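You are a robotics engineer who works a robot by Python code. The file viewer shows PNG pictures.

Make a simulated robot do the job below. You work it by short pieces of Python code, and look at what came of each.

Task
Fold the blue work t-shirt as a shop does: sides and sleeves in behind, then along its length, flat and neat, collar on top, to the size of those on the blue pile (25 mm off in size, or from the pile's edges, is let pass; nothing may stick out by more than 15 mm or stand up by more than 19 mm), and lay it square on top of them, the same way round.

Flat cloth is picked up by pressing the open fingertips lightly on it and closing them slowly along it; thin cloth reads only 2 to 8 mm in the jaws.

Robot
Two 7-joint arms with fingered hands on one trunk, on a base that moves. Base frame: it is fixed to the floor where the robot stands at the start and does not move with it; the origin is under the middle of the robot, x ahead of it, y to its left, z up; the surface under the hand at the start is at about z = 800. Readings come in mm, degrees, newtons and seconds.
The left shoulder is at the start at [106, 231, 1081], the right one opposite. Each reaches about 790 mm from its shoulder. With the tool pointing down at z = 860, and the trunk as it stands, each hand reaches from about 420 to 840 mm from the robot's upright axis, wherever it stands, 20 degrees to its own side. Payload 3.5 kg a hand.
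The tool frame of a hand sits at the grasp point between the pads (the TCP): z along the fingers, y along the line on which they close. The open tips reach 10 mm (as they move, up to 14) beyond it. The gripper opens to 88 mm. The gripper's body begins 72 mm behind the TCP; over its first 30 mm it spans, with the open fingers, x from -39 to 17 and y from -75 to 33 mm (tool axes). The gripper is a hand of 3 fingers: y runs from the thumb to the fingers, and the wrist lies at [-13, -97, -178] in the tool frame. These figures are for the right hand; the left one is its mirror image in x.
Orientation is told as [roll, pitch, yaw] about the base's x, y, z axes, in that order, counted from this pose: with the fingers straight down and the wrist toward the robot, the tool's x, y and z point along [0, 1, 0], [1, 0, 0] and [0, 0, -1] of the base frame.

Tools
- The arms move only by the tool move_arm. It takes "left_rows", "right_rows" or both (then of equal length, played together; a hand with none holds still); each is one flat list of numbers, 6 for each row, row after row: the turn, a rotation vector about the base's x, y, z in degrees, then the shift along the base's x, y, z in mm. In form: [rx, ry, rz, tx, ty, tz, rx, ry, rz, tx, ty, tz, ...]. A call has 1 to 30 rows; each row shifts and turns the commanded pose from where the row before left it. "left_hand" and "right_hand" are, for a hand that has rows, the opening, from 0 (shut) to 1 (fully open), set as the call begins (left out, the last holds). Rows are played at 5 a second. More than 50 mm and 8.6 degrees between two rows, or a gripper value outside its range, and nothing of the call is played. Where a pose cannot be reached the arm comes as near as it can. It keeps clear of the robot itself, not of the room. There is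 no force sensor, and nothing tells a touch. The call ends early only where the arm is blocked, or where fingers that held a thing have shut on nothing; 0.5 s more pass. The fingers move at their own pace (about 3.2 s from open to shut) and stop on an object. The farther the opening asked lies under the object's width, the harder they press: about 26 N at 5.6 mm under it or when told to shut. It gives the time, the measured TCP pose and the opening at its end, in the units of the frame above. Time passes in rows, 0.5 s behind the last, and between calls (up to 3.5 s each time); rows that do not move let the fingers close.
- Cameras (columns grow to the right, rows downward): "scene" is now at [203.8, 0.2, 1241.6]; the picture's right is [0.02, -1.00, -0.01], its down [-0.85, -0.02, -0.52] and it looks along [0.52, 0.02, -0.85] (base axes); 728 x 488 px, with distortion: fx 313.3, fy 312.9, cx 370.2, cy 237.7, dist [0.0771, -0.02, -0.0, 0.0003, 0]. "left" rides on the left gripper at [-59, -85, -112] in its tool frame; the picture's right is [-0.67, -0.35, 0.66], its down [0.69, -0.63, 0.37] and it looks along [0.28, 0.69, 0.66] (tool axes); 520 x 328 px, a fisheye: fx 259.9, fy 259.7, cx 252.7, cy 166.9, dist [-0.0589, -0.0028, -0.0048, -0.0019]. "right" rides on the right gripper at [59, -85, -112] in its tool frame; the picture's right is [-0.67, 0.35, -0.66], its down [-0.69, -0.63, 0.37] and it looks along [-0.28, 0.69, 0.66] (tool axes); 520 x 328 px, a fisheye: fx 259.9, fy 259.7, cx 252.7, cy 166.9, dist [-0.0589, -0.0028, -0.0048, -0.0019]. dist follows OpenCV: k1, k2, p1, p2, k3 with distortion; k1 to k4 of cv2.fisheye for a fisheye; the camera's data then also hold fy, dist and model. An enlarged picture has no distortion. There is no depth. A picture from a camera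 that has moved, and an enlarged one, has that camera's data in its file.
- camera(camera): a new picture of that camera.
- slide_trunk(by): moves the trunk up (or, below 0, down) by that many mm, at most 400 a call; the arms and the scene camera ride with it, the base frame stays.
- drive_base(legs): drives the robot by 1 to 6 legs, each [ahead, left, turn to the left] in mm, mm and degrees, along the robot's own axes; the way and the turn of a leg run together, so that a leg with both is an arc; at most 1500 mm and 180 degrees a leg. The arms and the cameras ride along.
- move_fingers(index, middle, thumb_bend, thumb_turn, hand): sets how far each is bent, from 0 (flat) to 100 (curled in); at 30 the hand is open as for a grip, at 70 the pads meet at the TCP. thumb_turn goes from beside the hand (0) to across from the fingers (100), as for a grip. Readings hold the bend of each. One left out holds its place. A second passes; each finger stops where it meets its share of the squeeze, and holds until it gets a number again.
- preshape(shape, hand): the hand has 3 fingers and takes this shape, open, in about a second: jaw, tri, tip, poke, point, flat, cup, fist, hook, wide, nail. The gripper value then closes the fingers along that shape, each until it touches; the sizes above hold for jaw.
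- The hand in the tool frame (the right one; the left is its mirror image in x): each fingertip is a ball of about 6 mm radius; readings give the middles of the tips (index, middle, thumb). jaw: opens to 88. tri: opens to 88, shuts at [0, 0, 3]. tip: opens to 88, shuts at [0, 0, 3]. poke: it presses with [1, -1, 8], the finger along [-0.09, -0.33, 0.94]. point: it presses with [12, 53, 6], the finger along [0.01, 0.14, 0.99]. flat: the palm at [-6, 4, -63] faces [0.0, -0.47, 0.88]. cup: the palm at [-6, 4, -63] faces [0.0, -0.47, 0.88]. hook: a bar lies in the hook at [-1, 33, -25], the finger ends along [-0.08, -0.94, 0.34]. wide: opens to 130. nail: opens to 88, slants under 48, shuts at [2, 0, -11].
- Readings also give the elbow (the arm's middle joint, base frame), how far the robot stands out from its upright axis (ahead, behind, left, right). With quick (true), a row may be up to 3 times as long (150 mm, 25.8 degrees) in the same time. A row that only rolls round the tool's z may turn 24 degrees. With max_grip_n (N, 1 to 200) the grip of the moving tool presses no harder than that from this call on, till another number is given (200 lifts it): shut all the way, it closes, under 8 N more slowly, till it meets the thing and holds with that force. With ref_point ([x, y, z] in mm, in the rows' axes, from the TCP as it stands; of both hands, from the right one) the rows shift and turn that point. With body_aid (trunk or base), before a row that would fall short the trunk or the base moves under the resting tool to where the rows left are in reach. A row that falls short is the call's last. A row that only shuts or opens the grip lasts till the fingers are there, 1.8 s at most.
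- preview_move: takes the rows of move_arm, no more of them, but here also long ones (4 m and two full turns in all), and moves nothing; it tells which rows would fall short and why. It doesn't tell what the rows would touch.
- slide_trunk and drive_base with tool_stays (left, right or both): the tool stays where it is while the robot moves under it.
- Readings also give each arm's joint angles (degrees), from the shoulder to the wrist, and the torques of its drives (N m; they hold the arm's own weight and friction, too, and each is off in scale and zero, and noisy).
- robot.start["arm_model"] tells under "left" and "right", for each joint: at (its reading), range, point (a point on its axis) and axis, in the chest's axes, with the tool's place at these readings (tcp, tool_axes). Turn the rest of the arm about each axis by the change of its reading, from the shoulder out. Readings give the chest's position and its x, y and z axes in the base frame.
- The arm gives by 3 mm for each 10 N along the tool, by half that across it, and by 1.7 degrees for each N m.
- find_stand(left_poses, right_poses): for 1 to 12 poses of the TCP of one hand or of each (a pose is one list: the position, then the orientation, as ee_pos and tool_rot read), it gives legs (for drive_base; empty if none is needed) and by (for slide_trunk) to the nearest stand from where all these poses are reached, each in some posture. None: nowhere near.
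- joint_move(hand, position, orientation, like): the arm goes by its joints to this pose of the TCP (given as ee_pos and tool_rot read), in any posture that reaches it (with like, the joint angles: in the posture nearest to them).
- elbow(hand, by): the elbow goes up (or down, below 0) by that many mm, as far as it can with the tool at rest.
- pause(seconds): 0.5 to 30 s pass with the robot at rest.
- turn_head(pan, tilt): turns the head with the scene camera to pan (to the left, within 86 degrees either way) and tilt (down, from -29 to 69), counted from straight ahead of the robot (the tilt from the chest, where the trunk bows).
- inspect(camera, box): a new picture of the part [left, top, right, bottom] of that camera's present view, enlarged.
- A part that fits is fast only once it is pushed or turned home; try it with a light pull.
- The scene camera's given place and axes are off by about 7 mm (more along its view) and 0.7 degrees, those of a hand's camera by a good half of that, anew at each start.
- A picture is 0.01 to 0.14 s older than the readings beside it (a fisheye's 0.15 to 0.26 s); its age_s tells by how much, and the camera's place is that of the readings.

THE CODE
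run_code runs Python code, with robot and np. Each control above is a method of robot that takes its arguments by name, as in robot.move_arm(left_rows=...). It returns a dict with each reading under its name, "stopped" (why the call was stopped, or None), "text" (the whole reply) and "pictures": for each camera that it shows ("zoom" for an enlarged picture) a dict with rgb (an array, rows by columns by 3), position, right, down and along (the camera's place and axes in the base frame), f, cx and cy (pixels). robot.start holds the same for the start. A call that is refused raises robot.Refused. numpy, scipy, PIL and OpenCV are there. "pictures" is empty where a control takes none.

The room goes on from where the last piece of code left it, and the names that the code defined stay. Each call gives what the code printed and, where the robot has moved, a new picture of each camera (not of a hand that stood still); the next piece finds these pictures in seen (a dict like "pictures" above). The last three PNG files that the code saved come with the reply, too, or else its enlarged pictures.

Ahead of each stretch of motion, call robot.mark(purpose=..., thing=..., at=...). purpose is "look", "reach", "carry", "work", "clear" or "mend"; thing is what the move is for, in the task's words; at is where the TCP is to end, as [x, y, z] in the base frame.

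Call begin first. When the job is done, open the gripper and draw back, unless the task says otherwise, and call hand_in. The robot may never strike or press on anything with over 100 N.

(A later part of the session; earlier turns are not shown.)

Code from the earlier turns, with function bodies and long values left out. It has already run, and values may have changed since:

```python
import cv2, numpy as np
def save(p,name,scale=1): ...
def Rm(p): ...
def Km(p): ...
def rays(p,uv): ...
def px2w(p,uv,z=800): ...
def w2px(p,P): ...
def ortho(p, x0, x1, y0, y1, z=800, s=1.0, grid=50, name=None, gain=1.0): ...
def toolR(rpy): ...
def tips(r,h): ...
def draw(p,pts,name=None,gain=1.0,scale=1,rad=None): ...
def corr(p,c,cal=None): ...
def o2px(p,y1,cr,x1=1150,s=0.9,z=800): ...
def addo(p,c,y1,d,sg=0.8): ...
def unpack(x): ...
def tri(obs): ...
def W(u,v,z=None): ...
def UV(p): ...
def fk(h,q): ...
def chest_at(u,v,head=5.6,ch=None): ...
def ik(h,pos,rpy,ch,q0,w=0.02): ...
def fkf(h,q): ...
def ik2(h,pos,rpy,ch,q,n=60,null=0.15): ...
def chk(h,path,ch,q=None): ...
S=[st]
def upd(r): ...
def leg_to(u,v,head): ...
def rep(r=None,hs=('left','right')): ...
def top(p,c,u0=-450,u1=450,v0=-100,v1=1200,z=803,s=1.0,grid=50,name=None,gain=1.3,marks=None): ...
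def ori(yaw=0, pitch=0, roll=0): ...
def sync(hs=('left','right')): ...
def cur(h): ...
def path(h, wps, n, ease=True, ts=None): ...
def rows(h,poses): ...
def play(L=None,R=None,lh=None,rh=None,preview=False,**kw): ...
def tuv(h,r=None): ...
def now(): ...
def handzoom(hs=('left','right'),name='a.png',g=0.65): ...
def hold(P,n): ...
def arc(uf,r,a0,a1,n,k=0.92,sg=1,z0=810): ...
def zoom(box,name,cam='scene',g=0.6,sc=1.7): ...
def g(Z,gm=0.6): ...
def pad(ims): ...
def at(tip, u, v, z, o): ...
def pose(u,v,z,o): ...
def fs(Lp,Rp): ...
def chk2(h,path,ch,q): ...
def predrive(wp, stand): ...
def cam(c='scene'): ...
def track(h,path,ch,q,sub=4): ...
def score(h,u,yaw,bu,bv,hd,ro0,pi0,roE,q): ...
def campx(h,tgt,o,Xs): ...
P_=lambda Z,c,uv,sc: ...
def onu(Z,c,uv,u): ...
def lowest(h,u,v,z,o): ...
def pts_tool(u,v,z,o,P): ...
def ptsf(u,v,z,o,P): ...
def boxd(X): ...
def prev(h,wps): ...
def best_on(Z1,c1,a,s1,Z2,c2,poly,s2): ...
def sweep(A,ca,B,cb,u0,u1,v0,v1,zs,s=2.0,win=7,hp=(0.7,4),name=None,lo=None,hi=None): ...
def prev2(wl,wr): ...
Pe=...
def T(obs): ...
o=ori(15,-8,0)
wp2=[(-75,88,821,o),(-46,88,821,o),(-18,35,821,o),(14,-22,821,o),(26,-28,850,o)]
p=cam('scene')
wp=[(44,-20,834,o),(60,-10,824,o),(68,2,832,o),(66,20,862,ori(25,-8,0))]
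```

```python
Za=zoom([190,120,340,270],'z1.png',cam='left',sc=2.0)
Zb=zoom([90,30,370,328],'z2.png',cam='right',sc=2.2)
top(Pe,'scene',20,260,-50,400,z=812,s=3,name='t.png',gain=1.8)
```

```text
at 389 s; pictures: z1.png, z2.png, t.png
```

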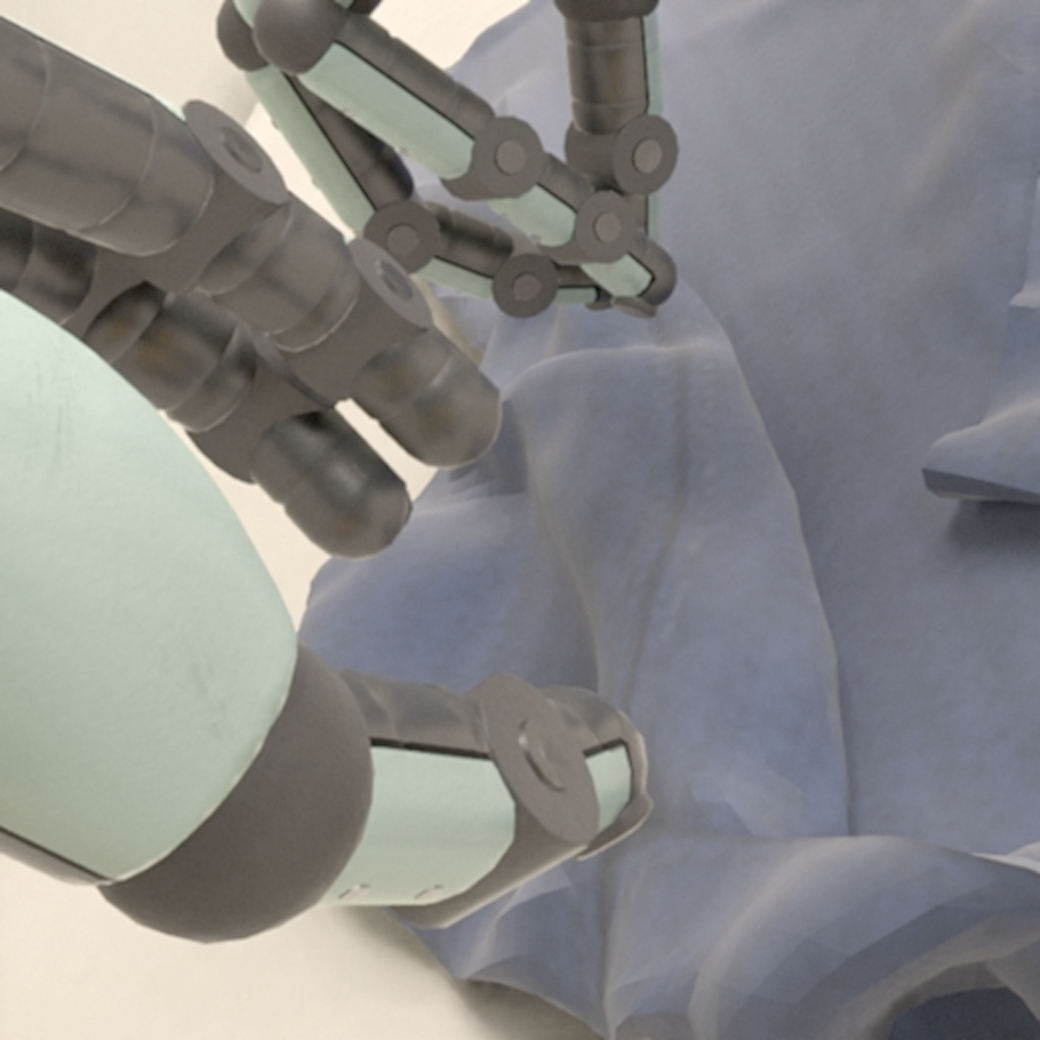

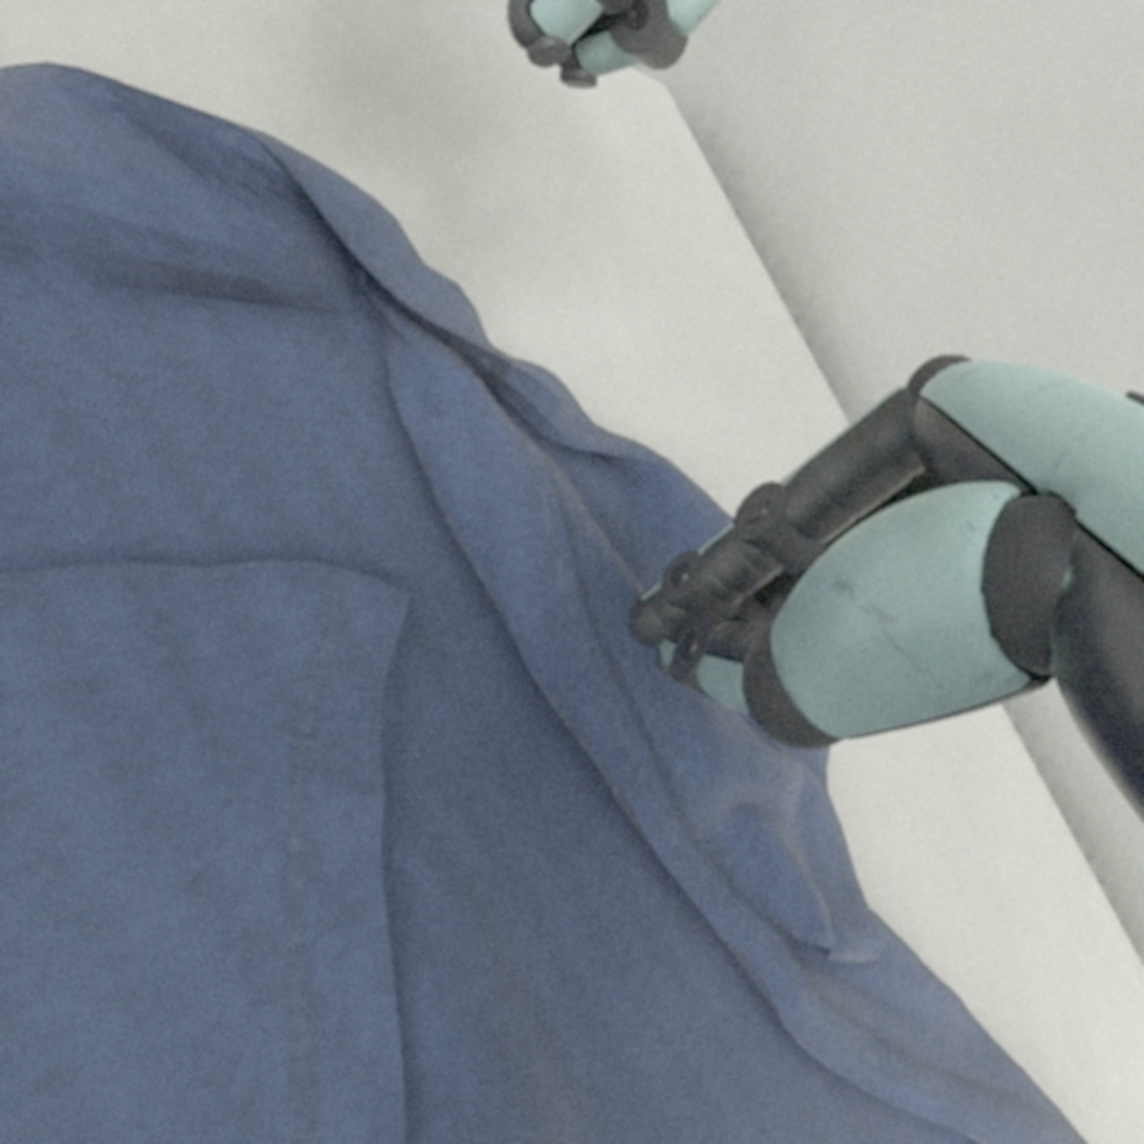

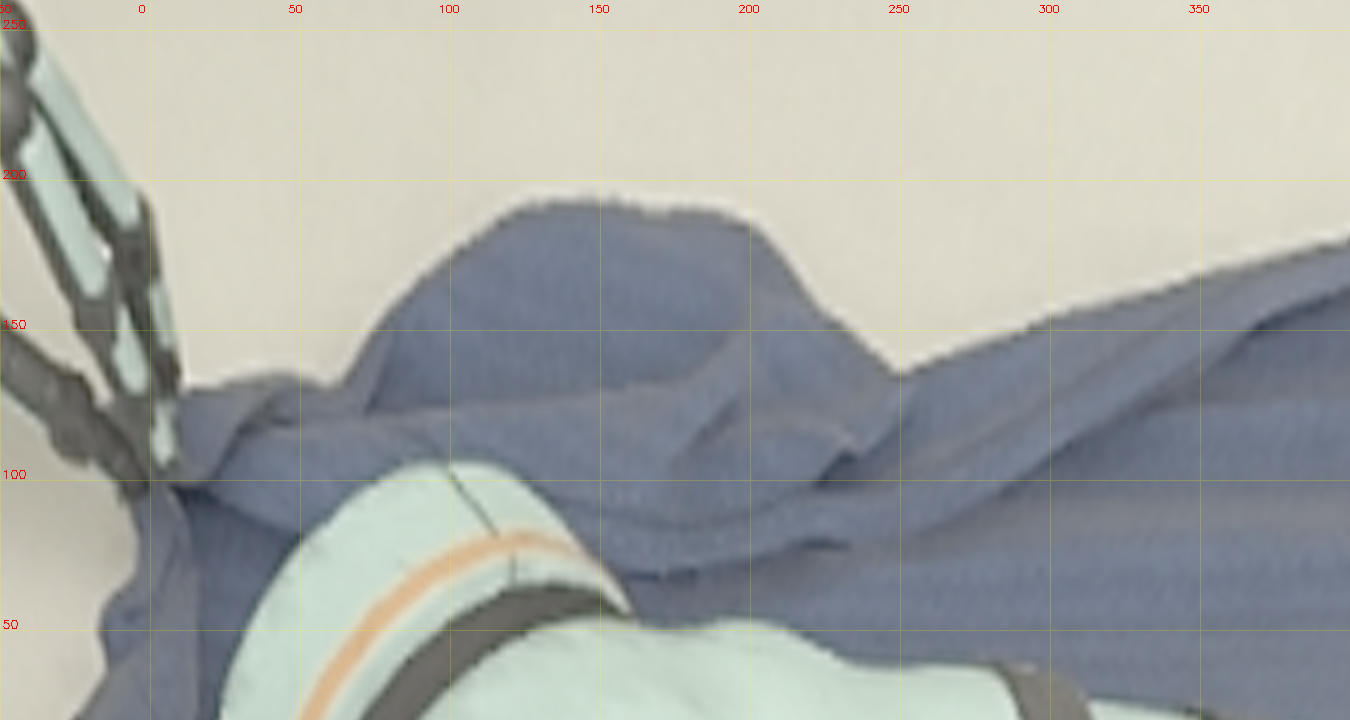

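```python
stand=(-555,345,5.6)
wl=predrive((-175,335,900,ori(-80,0,0)),stand); wr=predrive((185,470,895,ori(12,-5,0)),stand)
print(np.round(wl[:3]),np.round(wr[:3]))
WL=[(-70,-75,915,ori(-82,2,-14)),wl]; WR=[(110,70,890,None),wr]
L=path('left',WL,12); R=path('right',WR,12)
play(L,R,preview=True)
ch=chest_at(*stand)
q=chk2('left',[(-175,335,900,ori(-80,0,0)),(-155,460,810,ori(-85,0,0)),(-160,460,890,ori(-85,0,0)),(-180,520,815,ori(-85,0,0))],ch,S[0]['left_joint angles'])
q=chk2('right',[(185,470,895,ori(12,-5,0)),(195,440,810,ori(8,0,0)),(190,440,890,ori(8,0,0)),(170,520,815,ori(8,0,0))],ch,S[0]['right_joint angles'])
```

```text
[-210.   39.  900.] [139. 199. 895.]
left_rows 12 max step 32.6 3.3
right_rows 12 max step 20.9 2.8
every row is in reach
left fingertips at the last pose, as now bent (base frame): [[429.0, -10.0, 897.0], [443.0, -7.0, 896.0], [426.0, 30.0, 897.0]]
right fingertips at the last pose, as now bent (base frame): [[791.0, -108.0, 892.0], [798.0, -123.0, 892.0], [792.0, -116.0, 895.0]]
  left -175 335 900 [ 85.2  55.3 -60.6 131.1  99.9 -70.7  34.8] err 0.0 elb [-192.1  -48.1] 1048 mg 13
  left -155 460 810 [ 81.1  27.3 -68.  106.8  85.3 -69.3  28.1] err 0.0 elb [-164.4   76. ] 969 mg 37
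  left -160 460 890 [ 91.6  30.4 -64.7 110.2  96.2 -73.3  33.9] err 0.0 elb [-149.5   77.7] 1029 mg 34
  left -180 520 815 [ 85.7  16.9 -70.4 100.7  82.2 -69.9  34.9] err 0.0 elb [-161.  136.] 975 mg 40
  right 185 470 895 [ 88.6  38.7 -55.4  62.9  74.9 -72.2  51.9] err 0.0 elb [-158.2  663.6] 1033 mg 61
  right 195 440 810 [ 85.8  24.3 -51.7  43.7  67.  -67.7  48. ] err 0.0 elb [-154.4  597.8] 995 mg 42
  right 190 440 890 [ 90.2  28.1 -47.5  50.8  72.2 -80.3  52.7] err 0.0 elb [-149.1  610.6] 1027 mg 49
  right 170 520 815 [ 76.6  38.3 -46.6  62.9  69.3 -73.3  49.5] err 0.0 elb [-176.7  682.3] 978 mg 61
at 389 s; pictures: scene
```

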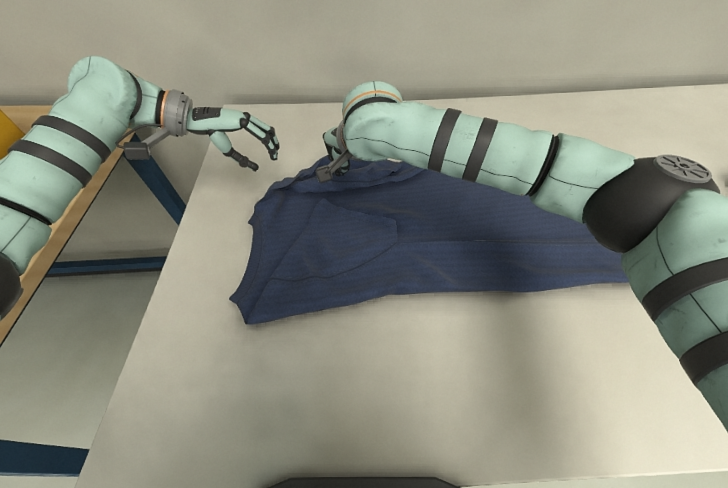

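```python
robot.mark(purpose='reach',thing='hem of the blue work t-shirt',at=W(185,470,895).tolist())
r=play(L,R,lh=0.43,rh=0.43)
Zfar=zoom([330,20,520,328],'z2.png',cam='right',sc=1.5)
r=upd(robot.drive_base(legs=[leg_to(*stand)])); sync(); rep()
p=cam('scene'); top(p,'scene',-300,300,-200,700,z=806,s=1.6,name='t.png')
Zb=zoom([60,60,360,328],'z2.png',cam='right',sc=2.0)
Za=zoom([160,60,460,328],'z1.png',cam='left',sc=2.0)
```

```text
t 392.5 stopped None base [-590.    21.7] 1.5 chest 1065.2
  left [-209.9   38.6] 900.2 [0.1, 0.0, -78.5] w 36.0 q [80.3, 51.4, -54.2, 131.2, 100.5, -78.5, 37.4] tq [10.21, 3.79, 6.29, 0.0, 0.11, 0.34, 0.09]
  right [139.6 198.4] 895.0 [-1.2, -5.0, 13.7] w 37.2 q [92.2, 42.3, -64.0, 65.2, 78.8, -68.0, 54.0] tq [16.57, 6.26, 3.93, 0.45, -0.21, 0.31, 0.01]
   left meas-cmd [0.4 0.4 0.2] tips [[-4.1, 25.2, 2.3], [9.0, 25.3, 4.3], [0.1, -24.6, 2.6]]
   right meas-cmd [0.4 1.  0. ] tips [[5.5, 24.4, 4.3], [-9.1, 25.0, 3.0], [-0.6, -24.7, 2.9]]
t 395.1 stopped None base [-555.9  340.8] 5.4 chest 1065.2
  left [-174.7  332.6] 900.1 [0.1, 0.0, -74.5] w 36.0 q [80.4, 51.3, -54.3, 131.3, 100.4, -78.5, 37.6] tq [10.67, 3.37, 6.19, 0.12, 0.11, 0.29, 0.16]
  right [185.4 467.6] 894.3 [-1.1, -5.0, 17.7] w 37.2 q [92.2, 42.4, -64.0, 65.3, 78.7, -68.0, 54.1] tq [16.45, 6.41, 3.96, 0.85, -0.2, 0.25, 0.05]
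at 395 s; pictures: scene, right, left, t.png, z2.png, z1.png
```

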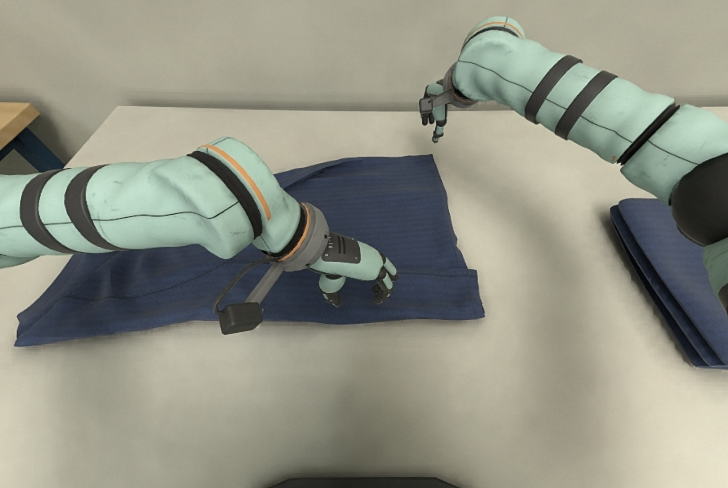

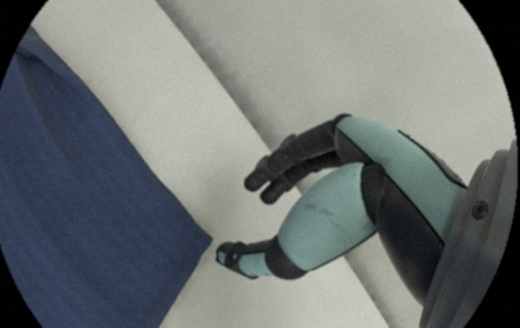

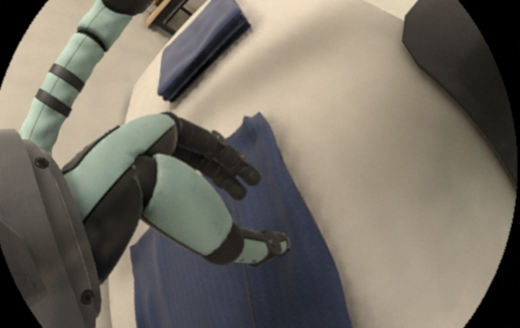

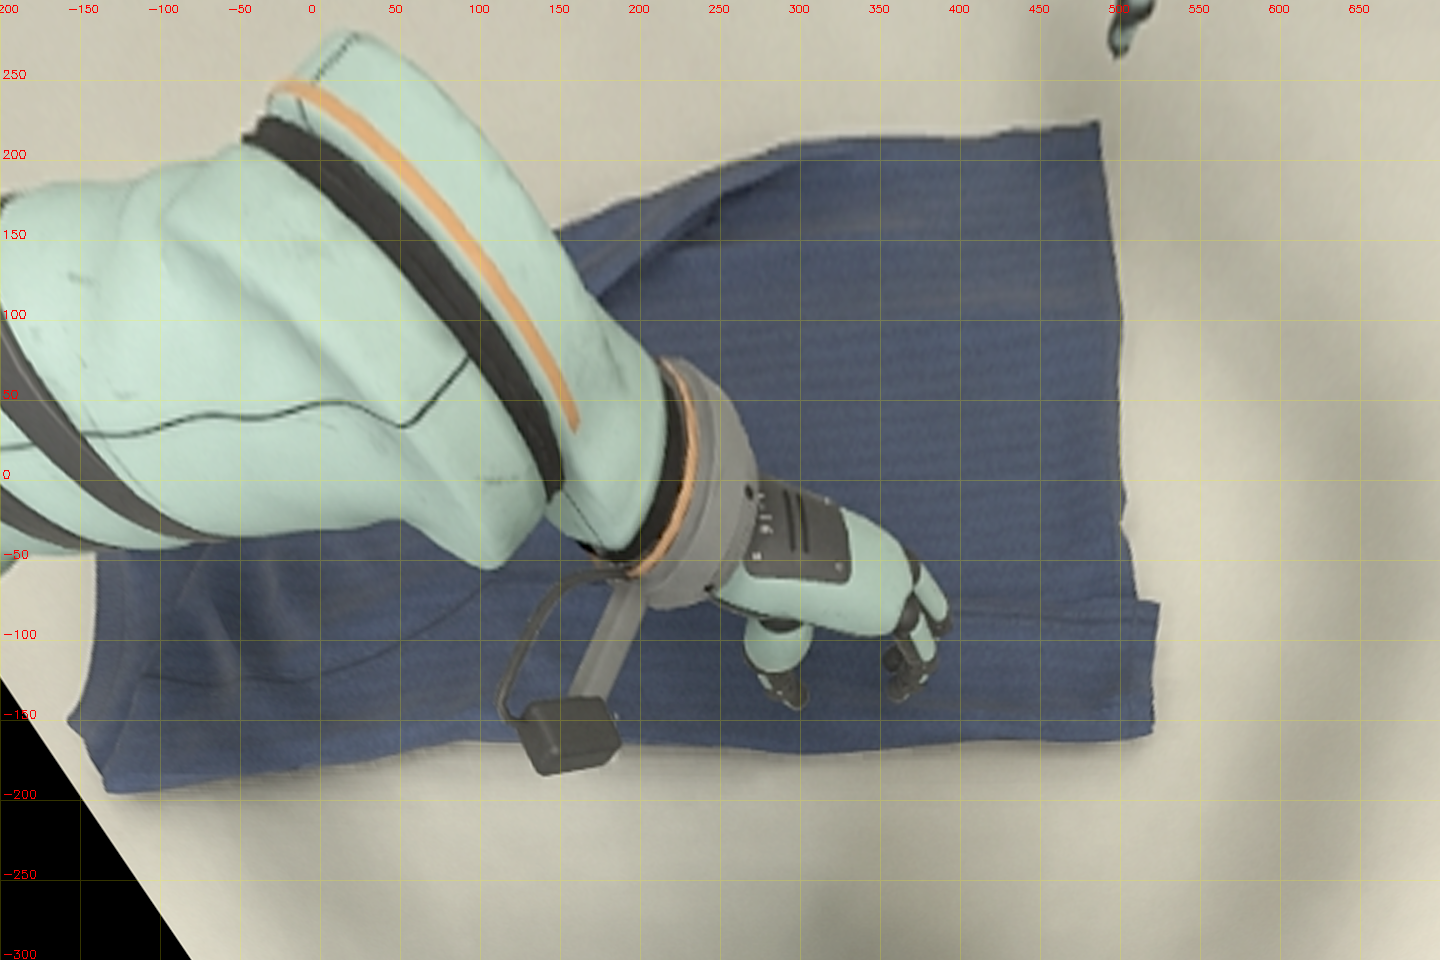

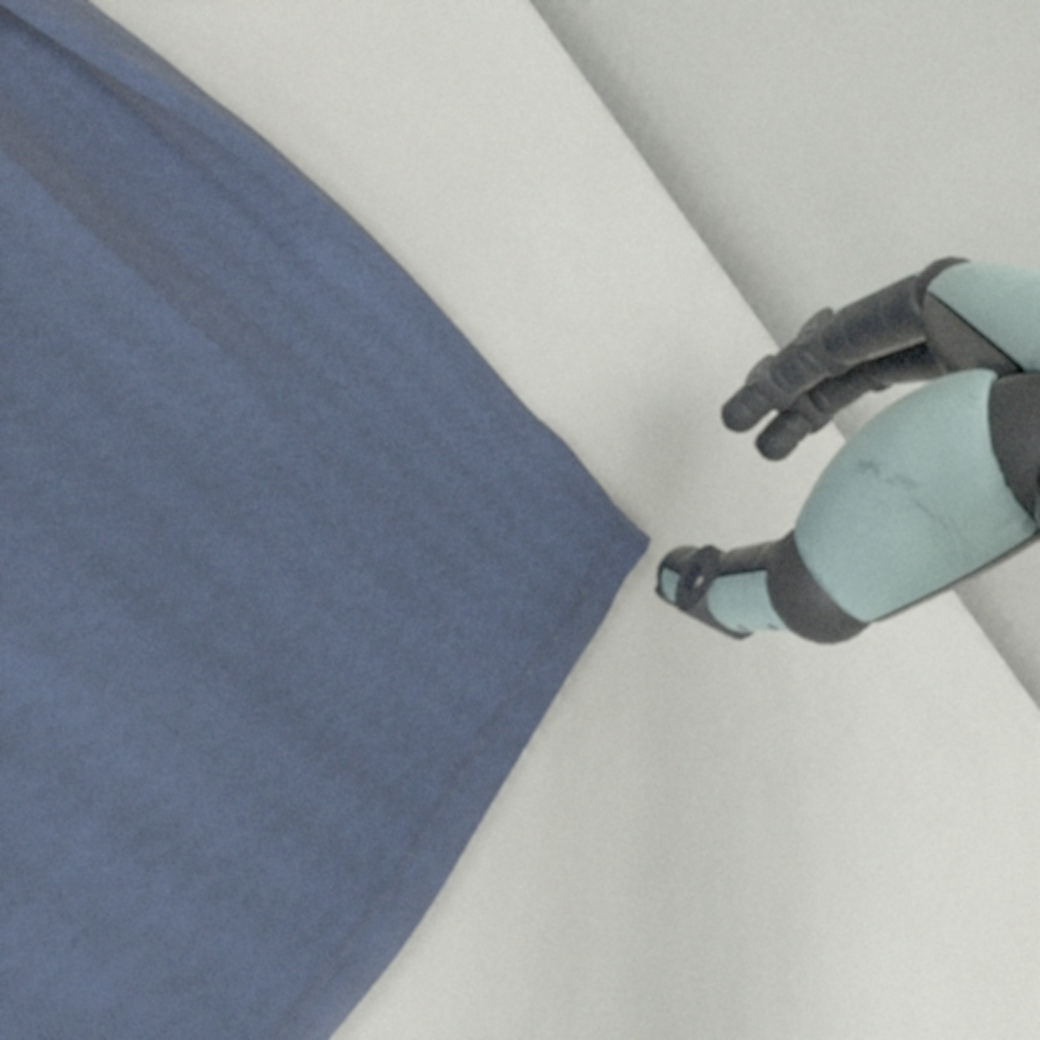

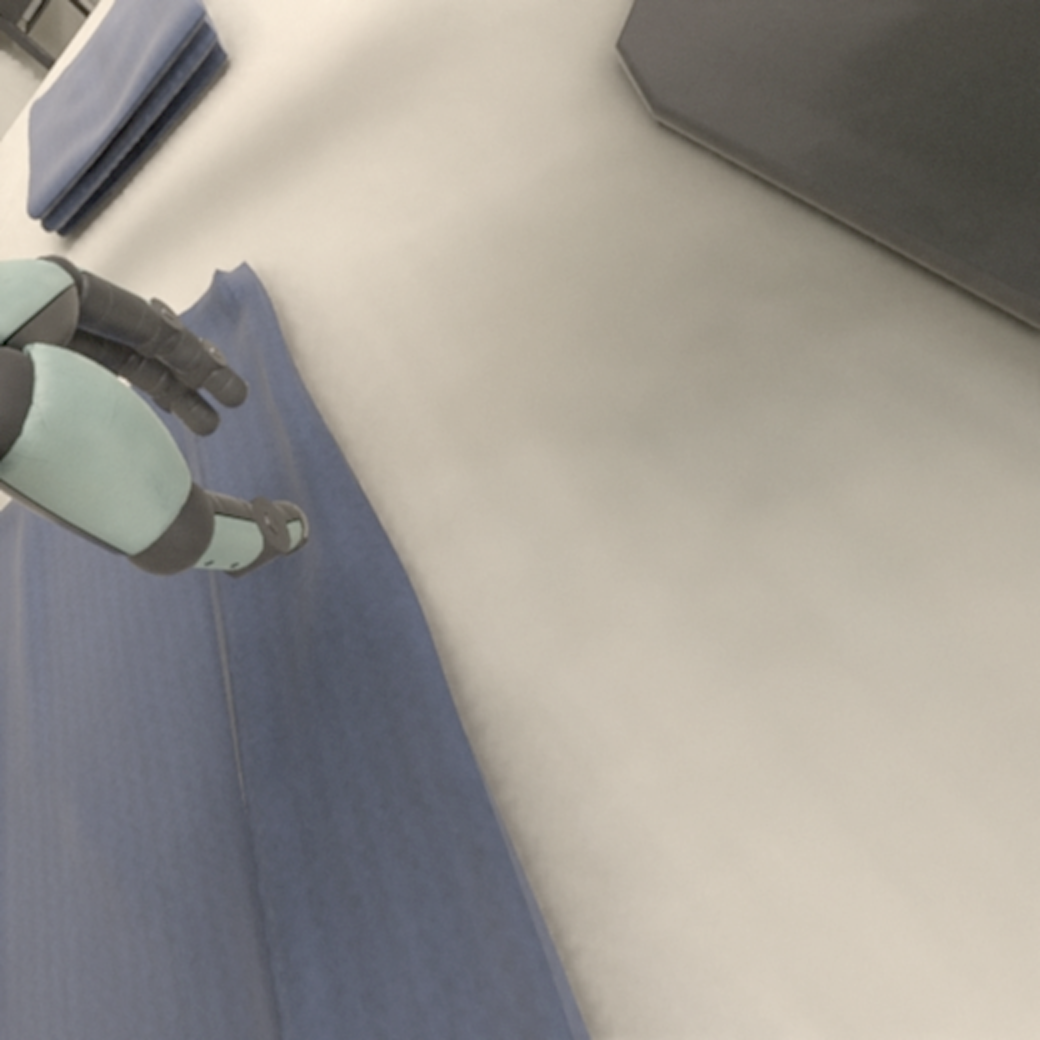

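```python
Z1h=zoom([420,235,510,330],'z1.png',sc=2.0,g=0.5)
Z2h=zoom([390,140,490,250],'z2.png',sc=2.0,g=0.5)
Z3h=zoom([140,205,240,305],'z3.png',cam='right',sc=2.0,g=0.55)
```

```text
at 395 s; pictures: z1.png, z2.png, z3.png
```

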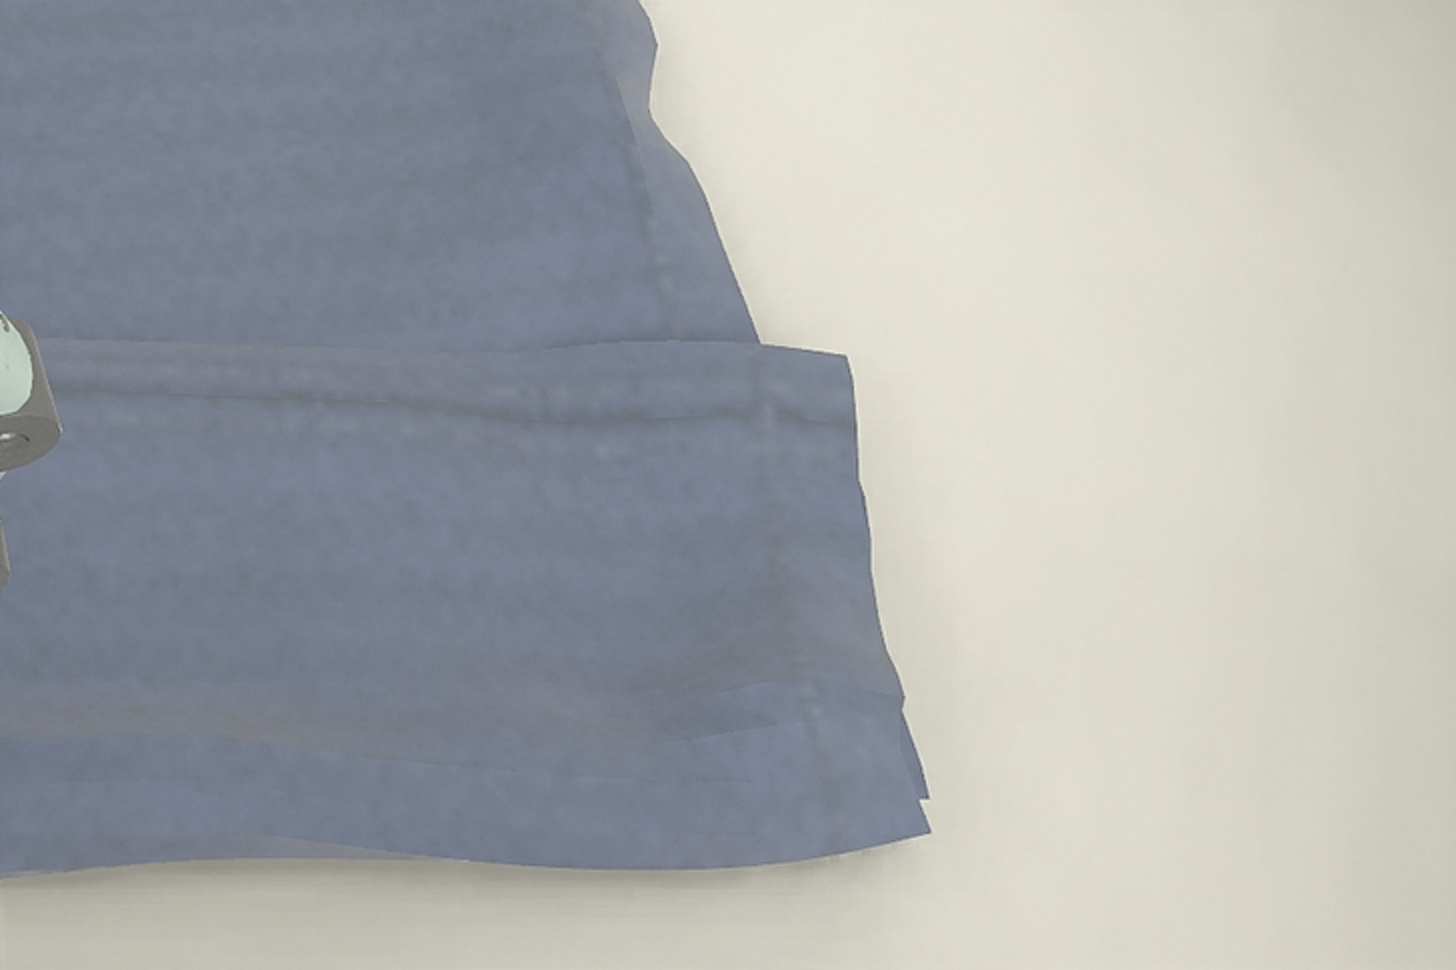

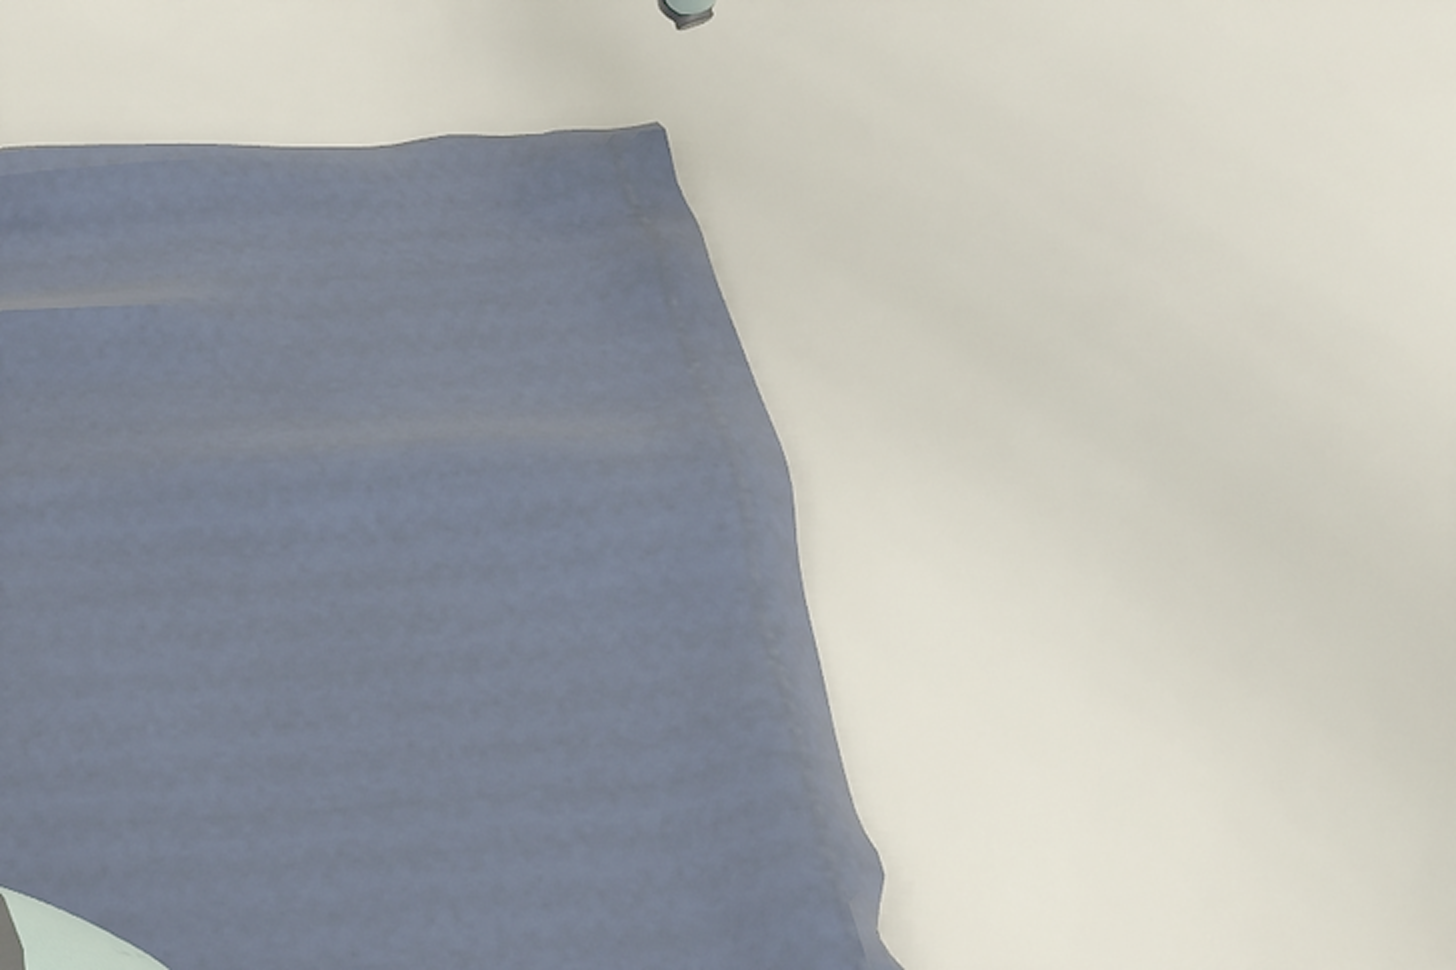

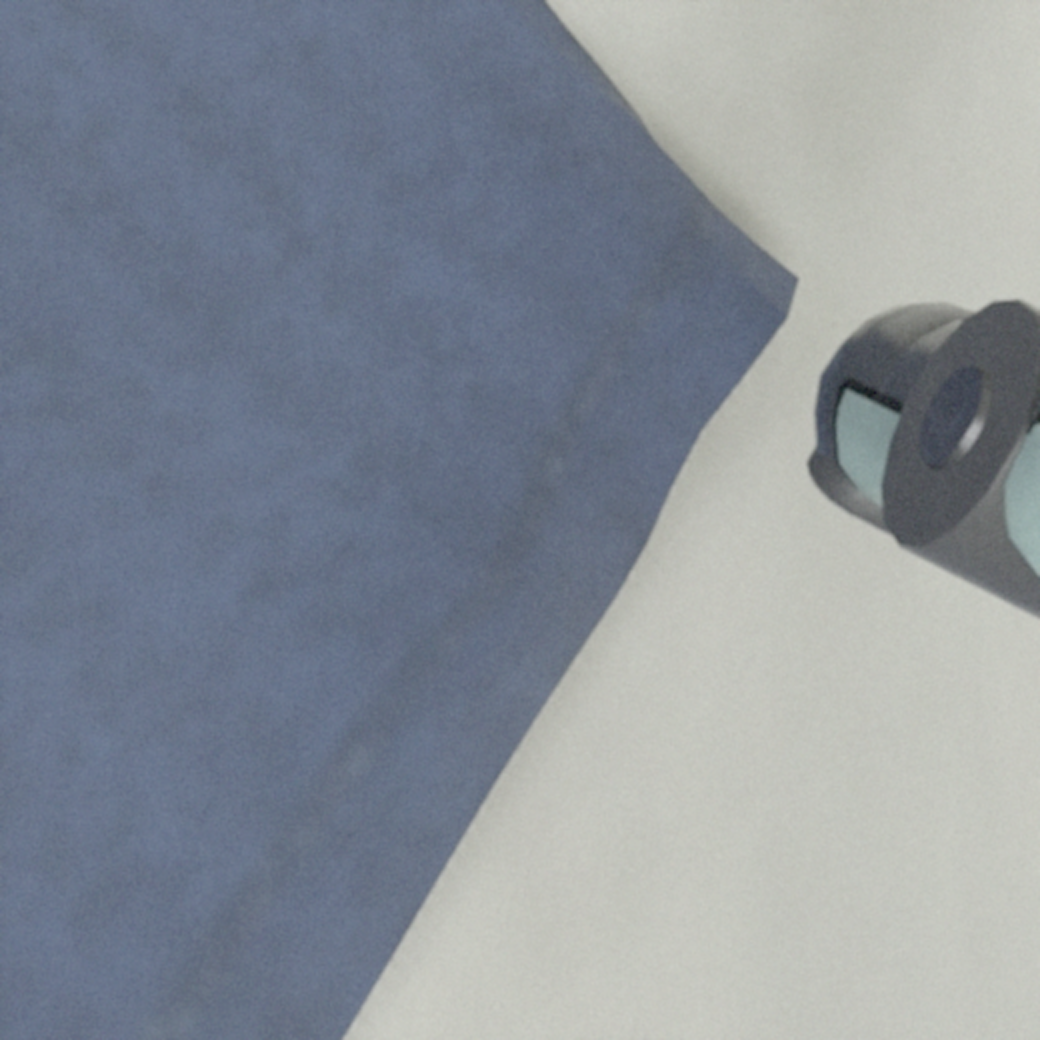

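```python
T([P_(Z2h,'scene',(657,123),2),P_(Z3h,'right',(797,278),2)])
T([P_(Z2h,'scene',(678,183),2),P_(Z3h,'right',(700,432),2)])
stand=(-532,245,5.6)
ch=chest_at(*stand)
q=chk2('left',[(-150,230,900,ori(-80,0,0)),(-80,-80,860,ori(-50,0,0)),(-75,-105,812,ori(-45,0,0)),(-45,-125,812,ori(-45,0,0)),(150,40,880,ori(-12,0,0)),(180,45,810,ori(-10,0,0)),(250,40,940,ori(-10,0,0)),(110,40,1010,ori(-10,-10,0)),(-90,30,820,ori(0,-25,0))],ch,S[0]['left_joint angles'])
q=chk2('right',[(185,470,895,ori(12,-5,0)),(195,465,810,ori(8,0,0)),(110,475,900,ori(8,-10,0)),(35,480,820,ori(8,-25,0))],ch,S[0]['right_joint angles'])
```

```text
[219.  486.9] 810.2 [1.4, 1.4]
[200.1 490.4] 806.7 [1.3, 1.3]
  left -150 230 900 [ 84.8  56.3 -60.4 131.1 100.5 -70.3  33.5] err 0.0 elb [-172.1 -152.9] 1049 mg 13
  left -80 -80 860 [ 40.5 104.8 -39.1 119.1 125.9 -43.1 -18.3] err 0.0 elb [-378.8 -280.9] 1127 mg 25
  left -75 -105 812 [ 17.6  94.7 -18.4 114.2 114.5 -45.4 -13.2] err 0.0 elb [-388.5 -290.1] 1070 mg 30
  left -45 -125 812 [ 18.3  74.6  -2.9 105.2 111.2 -72.   -7.9] err 0.0 elb [-381.4 -277.6] 974 mg 39
  left 150 40 880 [ 75.5  51.9 -44.4  81.1  80.9 -81.8  52.3] err 0.0 elb [-177.  -149.8] 1006 mg 63
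  left 180 45 810 [ 73.1  43.5 -45.8  68.1  71.8 -71.9  46.1] err 0.0 elb [-167.8 -116.8] 974 mg 66
  left 250 40 940 [ 95.8  31.1 -33.7  29.6  75.1 -78.8  24.4] err 0.0 elb [-123.8  -24.9] 1067 mg 28
  left 110 40 1010 [ 85.9  66.  -47.2  99.4  86.6 -87.   67.6] err 0.0 elb [-199.5 -189.3] 1081 mg 45
  left -90 30 820 [ 13.5  48.8 -22.8 143.   23.2 -92.3  82.6] err 31.2 elb [-406.3 -208.1] 847 mg 1
  right 185 470 895 [ 81.9  54.2 -53.6  74.2  80.8 -69.4  46.2] err 0.0 elb [-170.8  643.7] 1035 mg 70
  right 195 465 810 [ 76.4  44.  -50.3  62.3  74.1 -67.9  44.3] err 0.0 elb [-161.5  608.3] 988 mg 60
  right 110 475 900 [ 72.   65.9 -49.2 102.3  70.6 -74.6  68.8] err 0.0 elb [-218.4  700.5] 1029 mg 42
  right 35 480 820 [ 38.3  63.1 -35.2 123.   30.5 -69.1  79.6] err 0.0 elb [-306.3  729.1] 931 mg 21
at 395 s; pictures: none, as the robot has not moved
```

```python
robot.mark(purpose='reach',thing='far hem corner and collar end of the blue work t-shirt',at=W(193,468,810).tolist())
r=upd(robot.drive_base(legs=[leg_to(*stand)],tool_stays='right')); sync(); rep()
oR=ori(6,0,0); oL=ori(-45,0,0)
WL=[(-105,20,890,ori(-62,0,0)),(-40,-105,850,oL),(-30,-113,826,oL)]
WR=[(190,468,850,oR),(191,468,825,oR)]
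L=path('left',WL,13); R=path('right',WR,13)
play(L,R,preview=True)
```

```text
t 397.9 stopped None base [-528.7  247.3] 6.0 chest 1065.3
  left [-151.4  236.7] 900.3 [0.1, 0.0, -74.3] w 36.0 q [80.4, 51.3, -54.3, 131.3, 100.4, -78.5, 37.6] tq [10.2, 2.73, 6.15, -0.25, 0.13, 0.33, 0.09]
  right [184.6 469.4] 894.8 [-1.2, -5.0, 17.9] w 37.2 q [85.0, 57.5, -60.1, 76.6, 82.7, -65.8, 47.8] tq [15.06, 7.02, 4.3, 0.26, -0.14, 0.32, 0.0]
left_rows 13 max step 40.7 4.3
right_rows 13 max step 6.9 1.2
every row is in reach
left fingertips at the last pose, as now bent (base frame): [[611.0, 160.0, 823.0], [619.0, 171.0, 822.0], [575.0, 196.0, 823.0]]
right fingertips at the last pose, as now bent (base frame): [[895.0, -366.0, 821.0], [898.0, -380.0, 822.0], [847.0, -381.0, 822.0]]
at 398 s; pictures: scene, left
```

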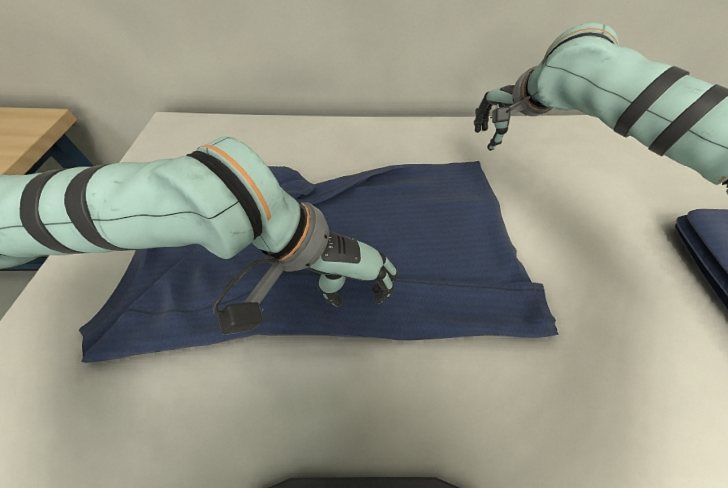

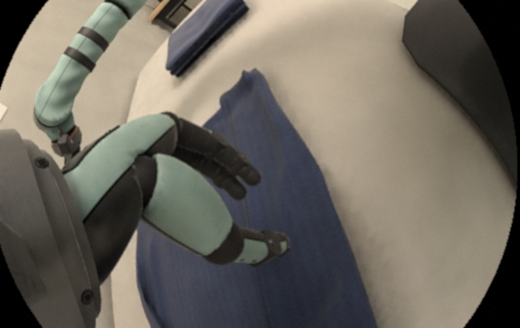

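```python
oL=ori(-28,0,0)
WL=[(-105,20,890,ori(-58,0,0)),(-42,-98,850,oL),(-35,-105,828,oL),(-35,-105,811,oL)]
WR=[(191,469,850,oR),(192,469,825,oR),(192,469,809.5,oR)]
L=path('left',WL,15); R=path('right',WR,15)
r=play(L,R)
handzoom()
p=cam('scene'); top(p,'scene',-300,300,-200,600,z=806,s=1.7,name='t.png')
print(tuv('right'),tips(S[0],'right')[:,2]); print(tuv('left'),tips(S[0],'left')[:,2])
```

```text
t 401.3 stopped None base [-528.7  247.3] 6.0 chest 1065.5
  left [ -35.4 -106.6] 811.5 [0.2, -0.1, -22.4] w 36.1 q [39.2, 95.6, -40.7, 114.9, 92.9, -40.6, 19.4] tq [5.45, 8.87, 5.4, -0.37, 0.2, 0.07, 0.15]
  right [191.5 467.5] 811.1 [-0.2, -0.2, 11.6] w 37.3 q [80.9, 49.6, -62.7, 66.5, 77.7, -62.9, 51.1] tq [13.06, 7.06, 3.11, 0.42, 0.09, -0.05, -0.02]
   left meas-cmd [-0.5  1.5  0.5] tips [[-4.1, 25.2, 2.3], [9.0, 24.1, 3.5], [0.1, -24.6, 2.6]]
   right meas-cmd [-0.7  1.4  1.6] tips [[5.5, 24.4, 4.3], [-9.1, 25.0, 3.0], [-0.2, -25.4, 1.7]]
[[215.2 459.5]
 [217.3 474. ]
 [166.3 470.4]] [806.9 808.2 809.3]
[[ -15.   -91.1]
 [  -9.9 -103.2]
 [ -57.  -118.2]] [809.2 808.1 808.9]
at 401 s; pictures: scene, right, left, a.png, t.png
```

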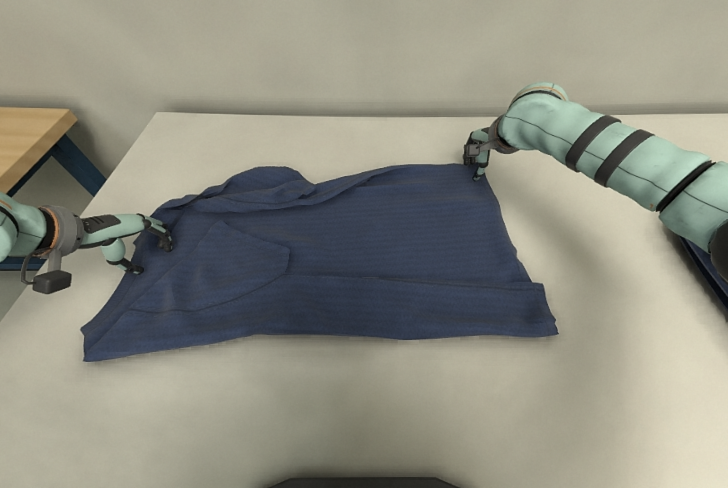

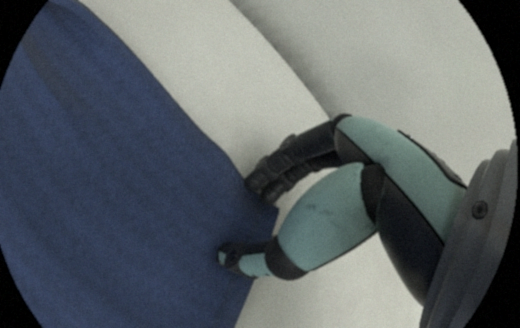

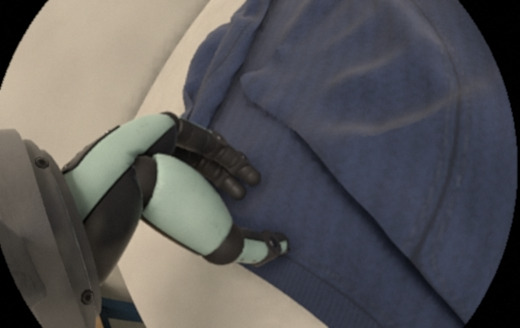

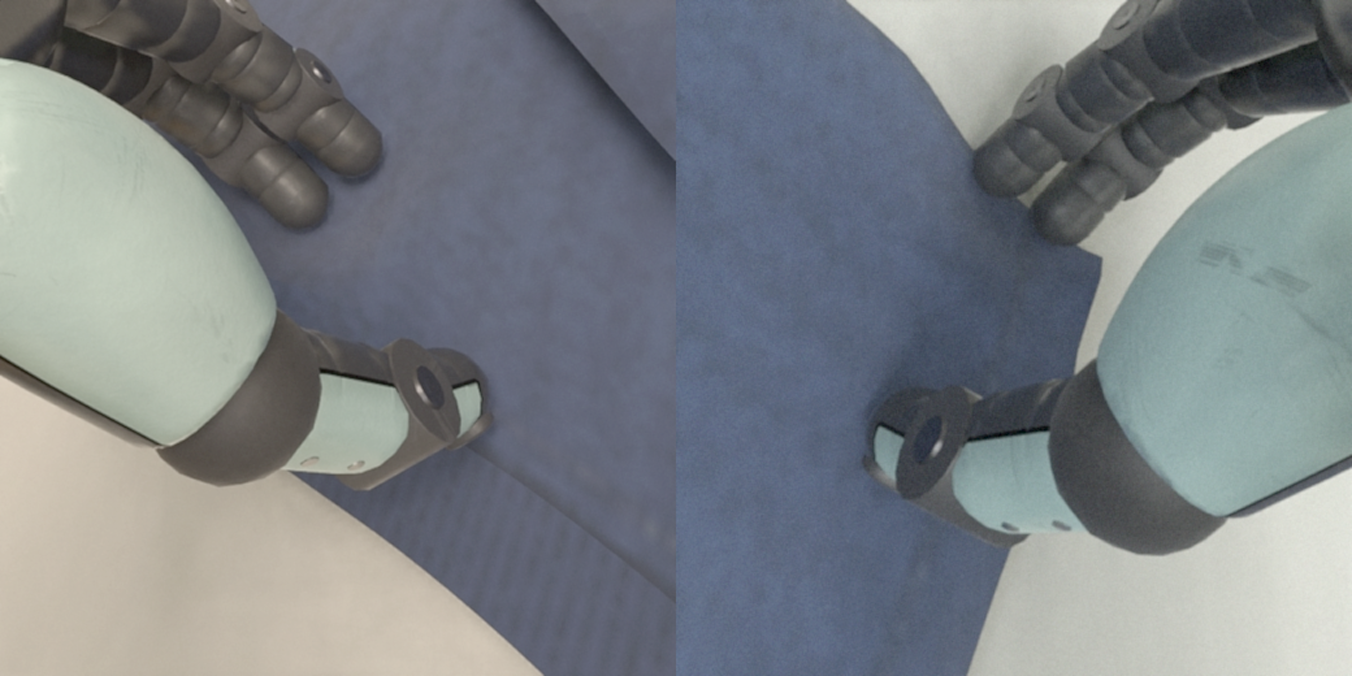

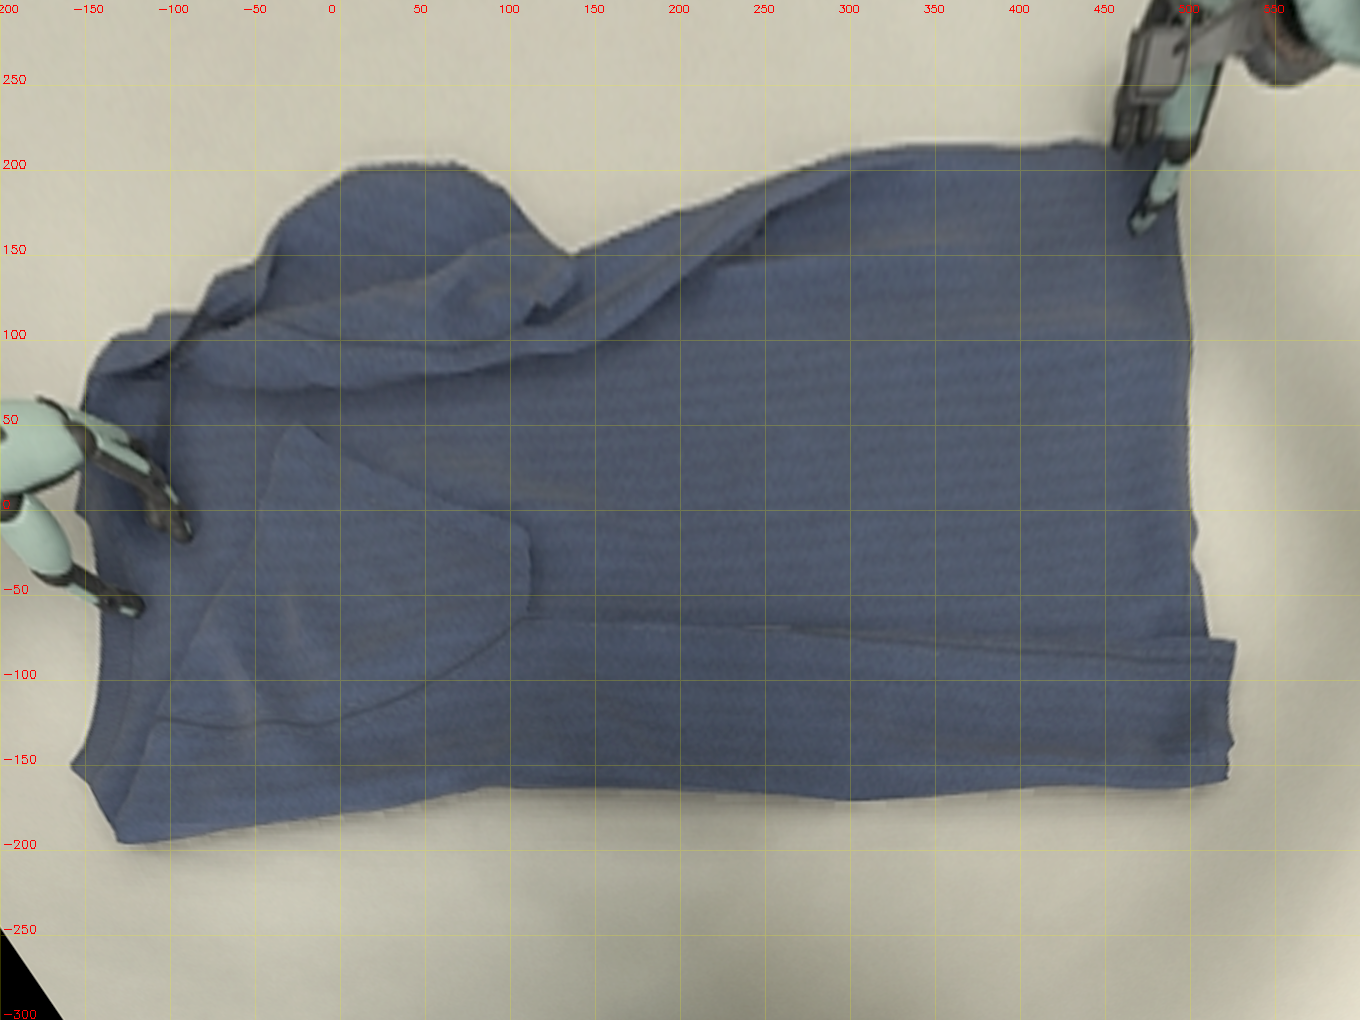

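```python
robot.mark(purpose='work',thing='blue work t-shirt: pinch the far hem corner, smooth the collar end',at=W(174,471,810).tolist())
R=hold(path('right',[(174,471,809.5,oR)],8,ease=False),1)
L=path('left',[(-33,-107,809.8,oL),(-5,-137,809.8,oL)],9)
r=play(L,R,rh=0.0)
handzoom()
p=cam('scene'); top(p,'scene',-300,300,-230,570,z=806,s=1.7,name='t.png')
```

```text
t 403.7 stopped None base [-528.7  247.3] 6.0 chest 1065.4
  left [  -5.3 -137.9] 811.1 [0.2, -0.3, -22.5] w 38.0 q [41.1, 91.9, -40.0, 104.4, 103.1, -43.7, 6.6] tq [4.97, 10.7, 4.79, -1.21, -0.24, -0.28, 0.11]
  right [173.8 469.7] 812.0 [-0.2, -0.2, 11.7] w 0.0 q [79.4, 53.0, -62.7, 73.3, 76.5, -64.1, 55.3] tq [11.65, 7.81, 2.6, 0.41, 0.13, -0.44, -0.02]
   left meas-cmd [-0.4  0.8  1.3] tips [[-5.0, 25.2, 3.4], [9.0, 24.1, 3.5], [0.1, -24.6, 2.6]]
   right meas-cmd [-0.3  1.3  2.5] tips [[6.4, 2.8, 4.7], [-8.7, 1.3, 4.2], [0.3, -11.1, 2.9]]
at 404 s; pictures: scene, right, left, a.png, t.png
```

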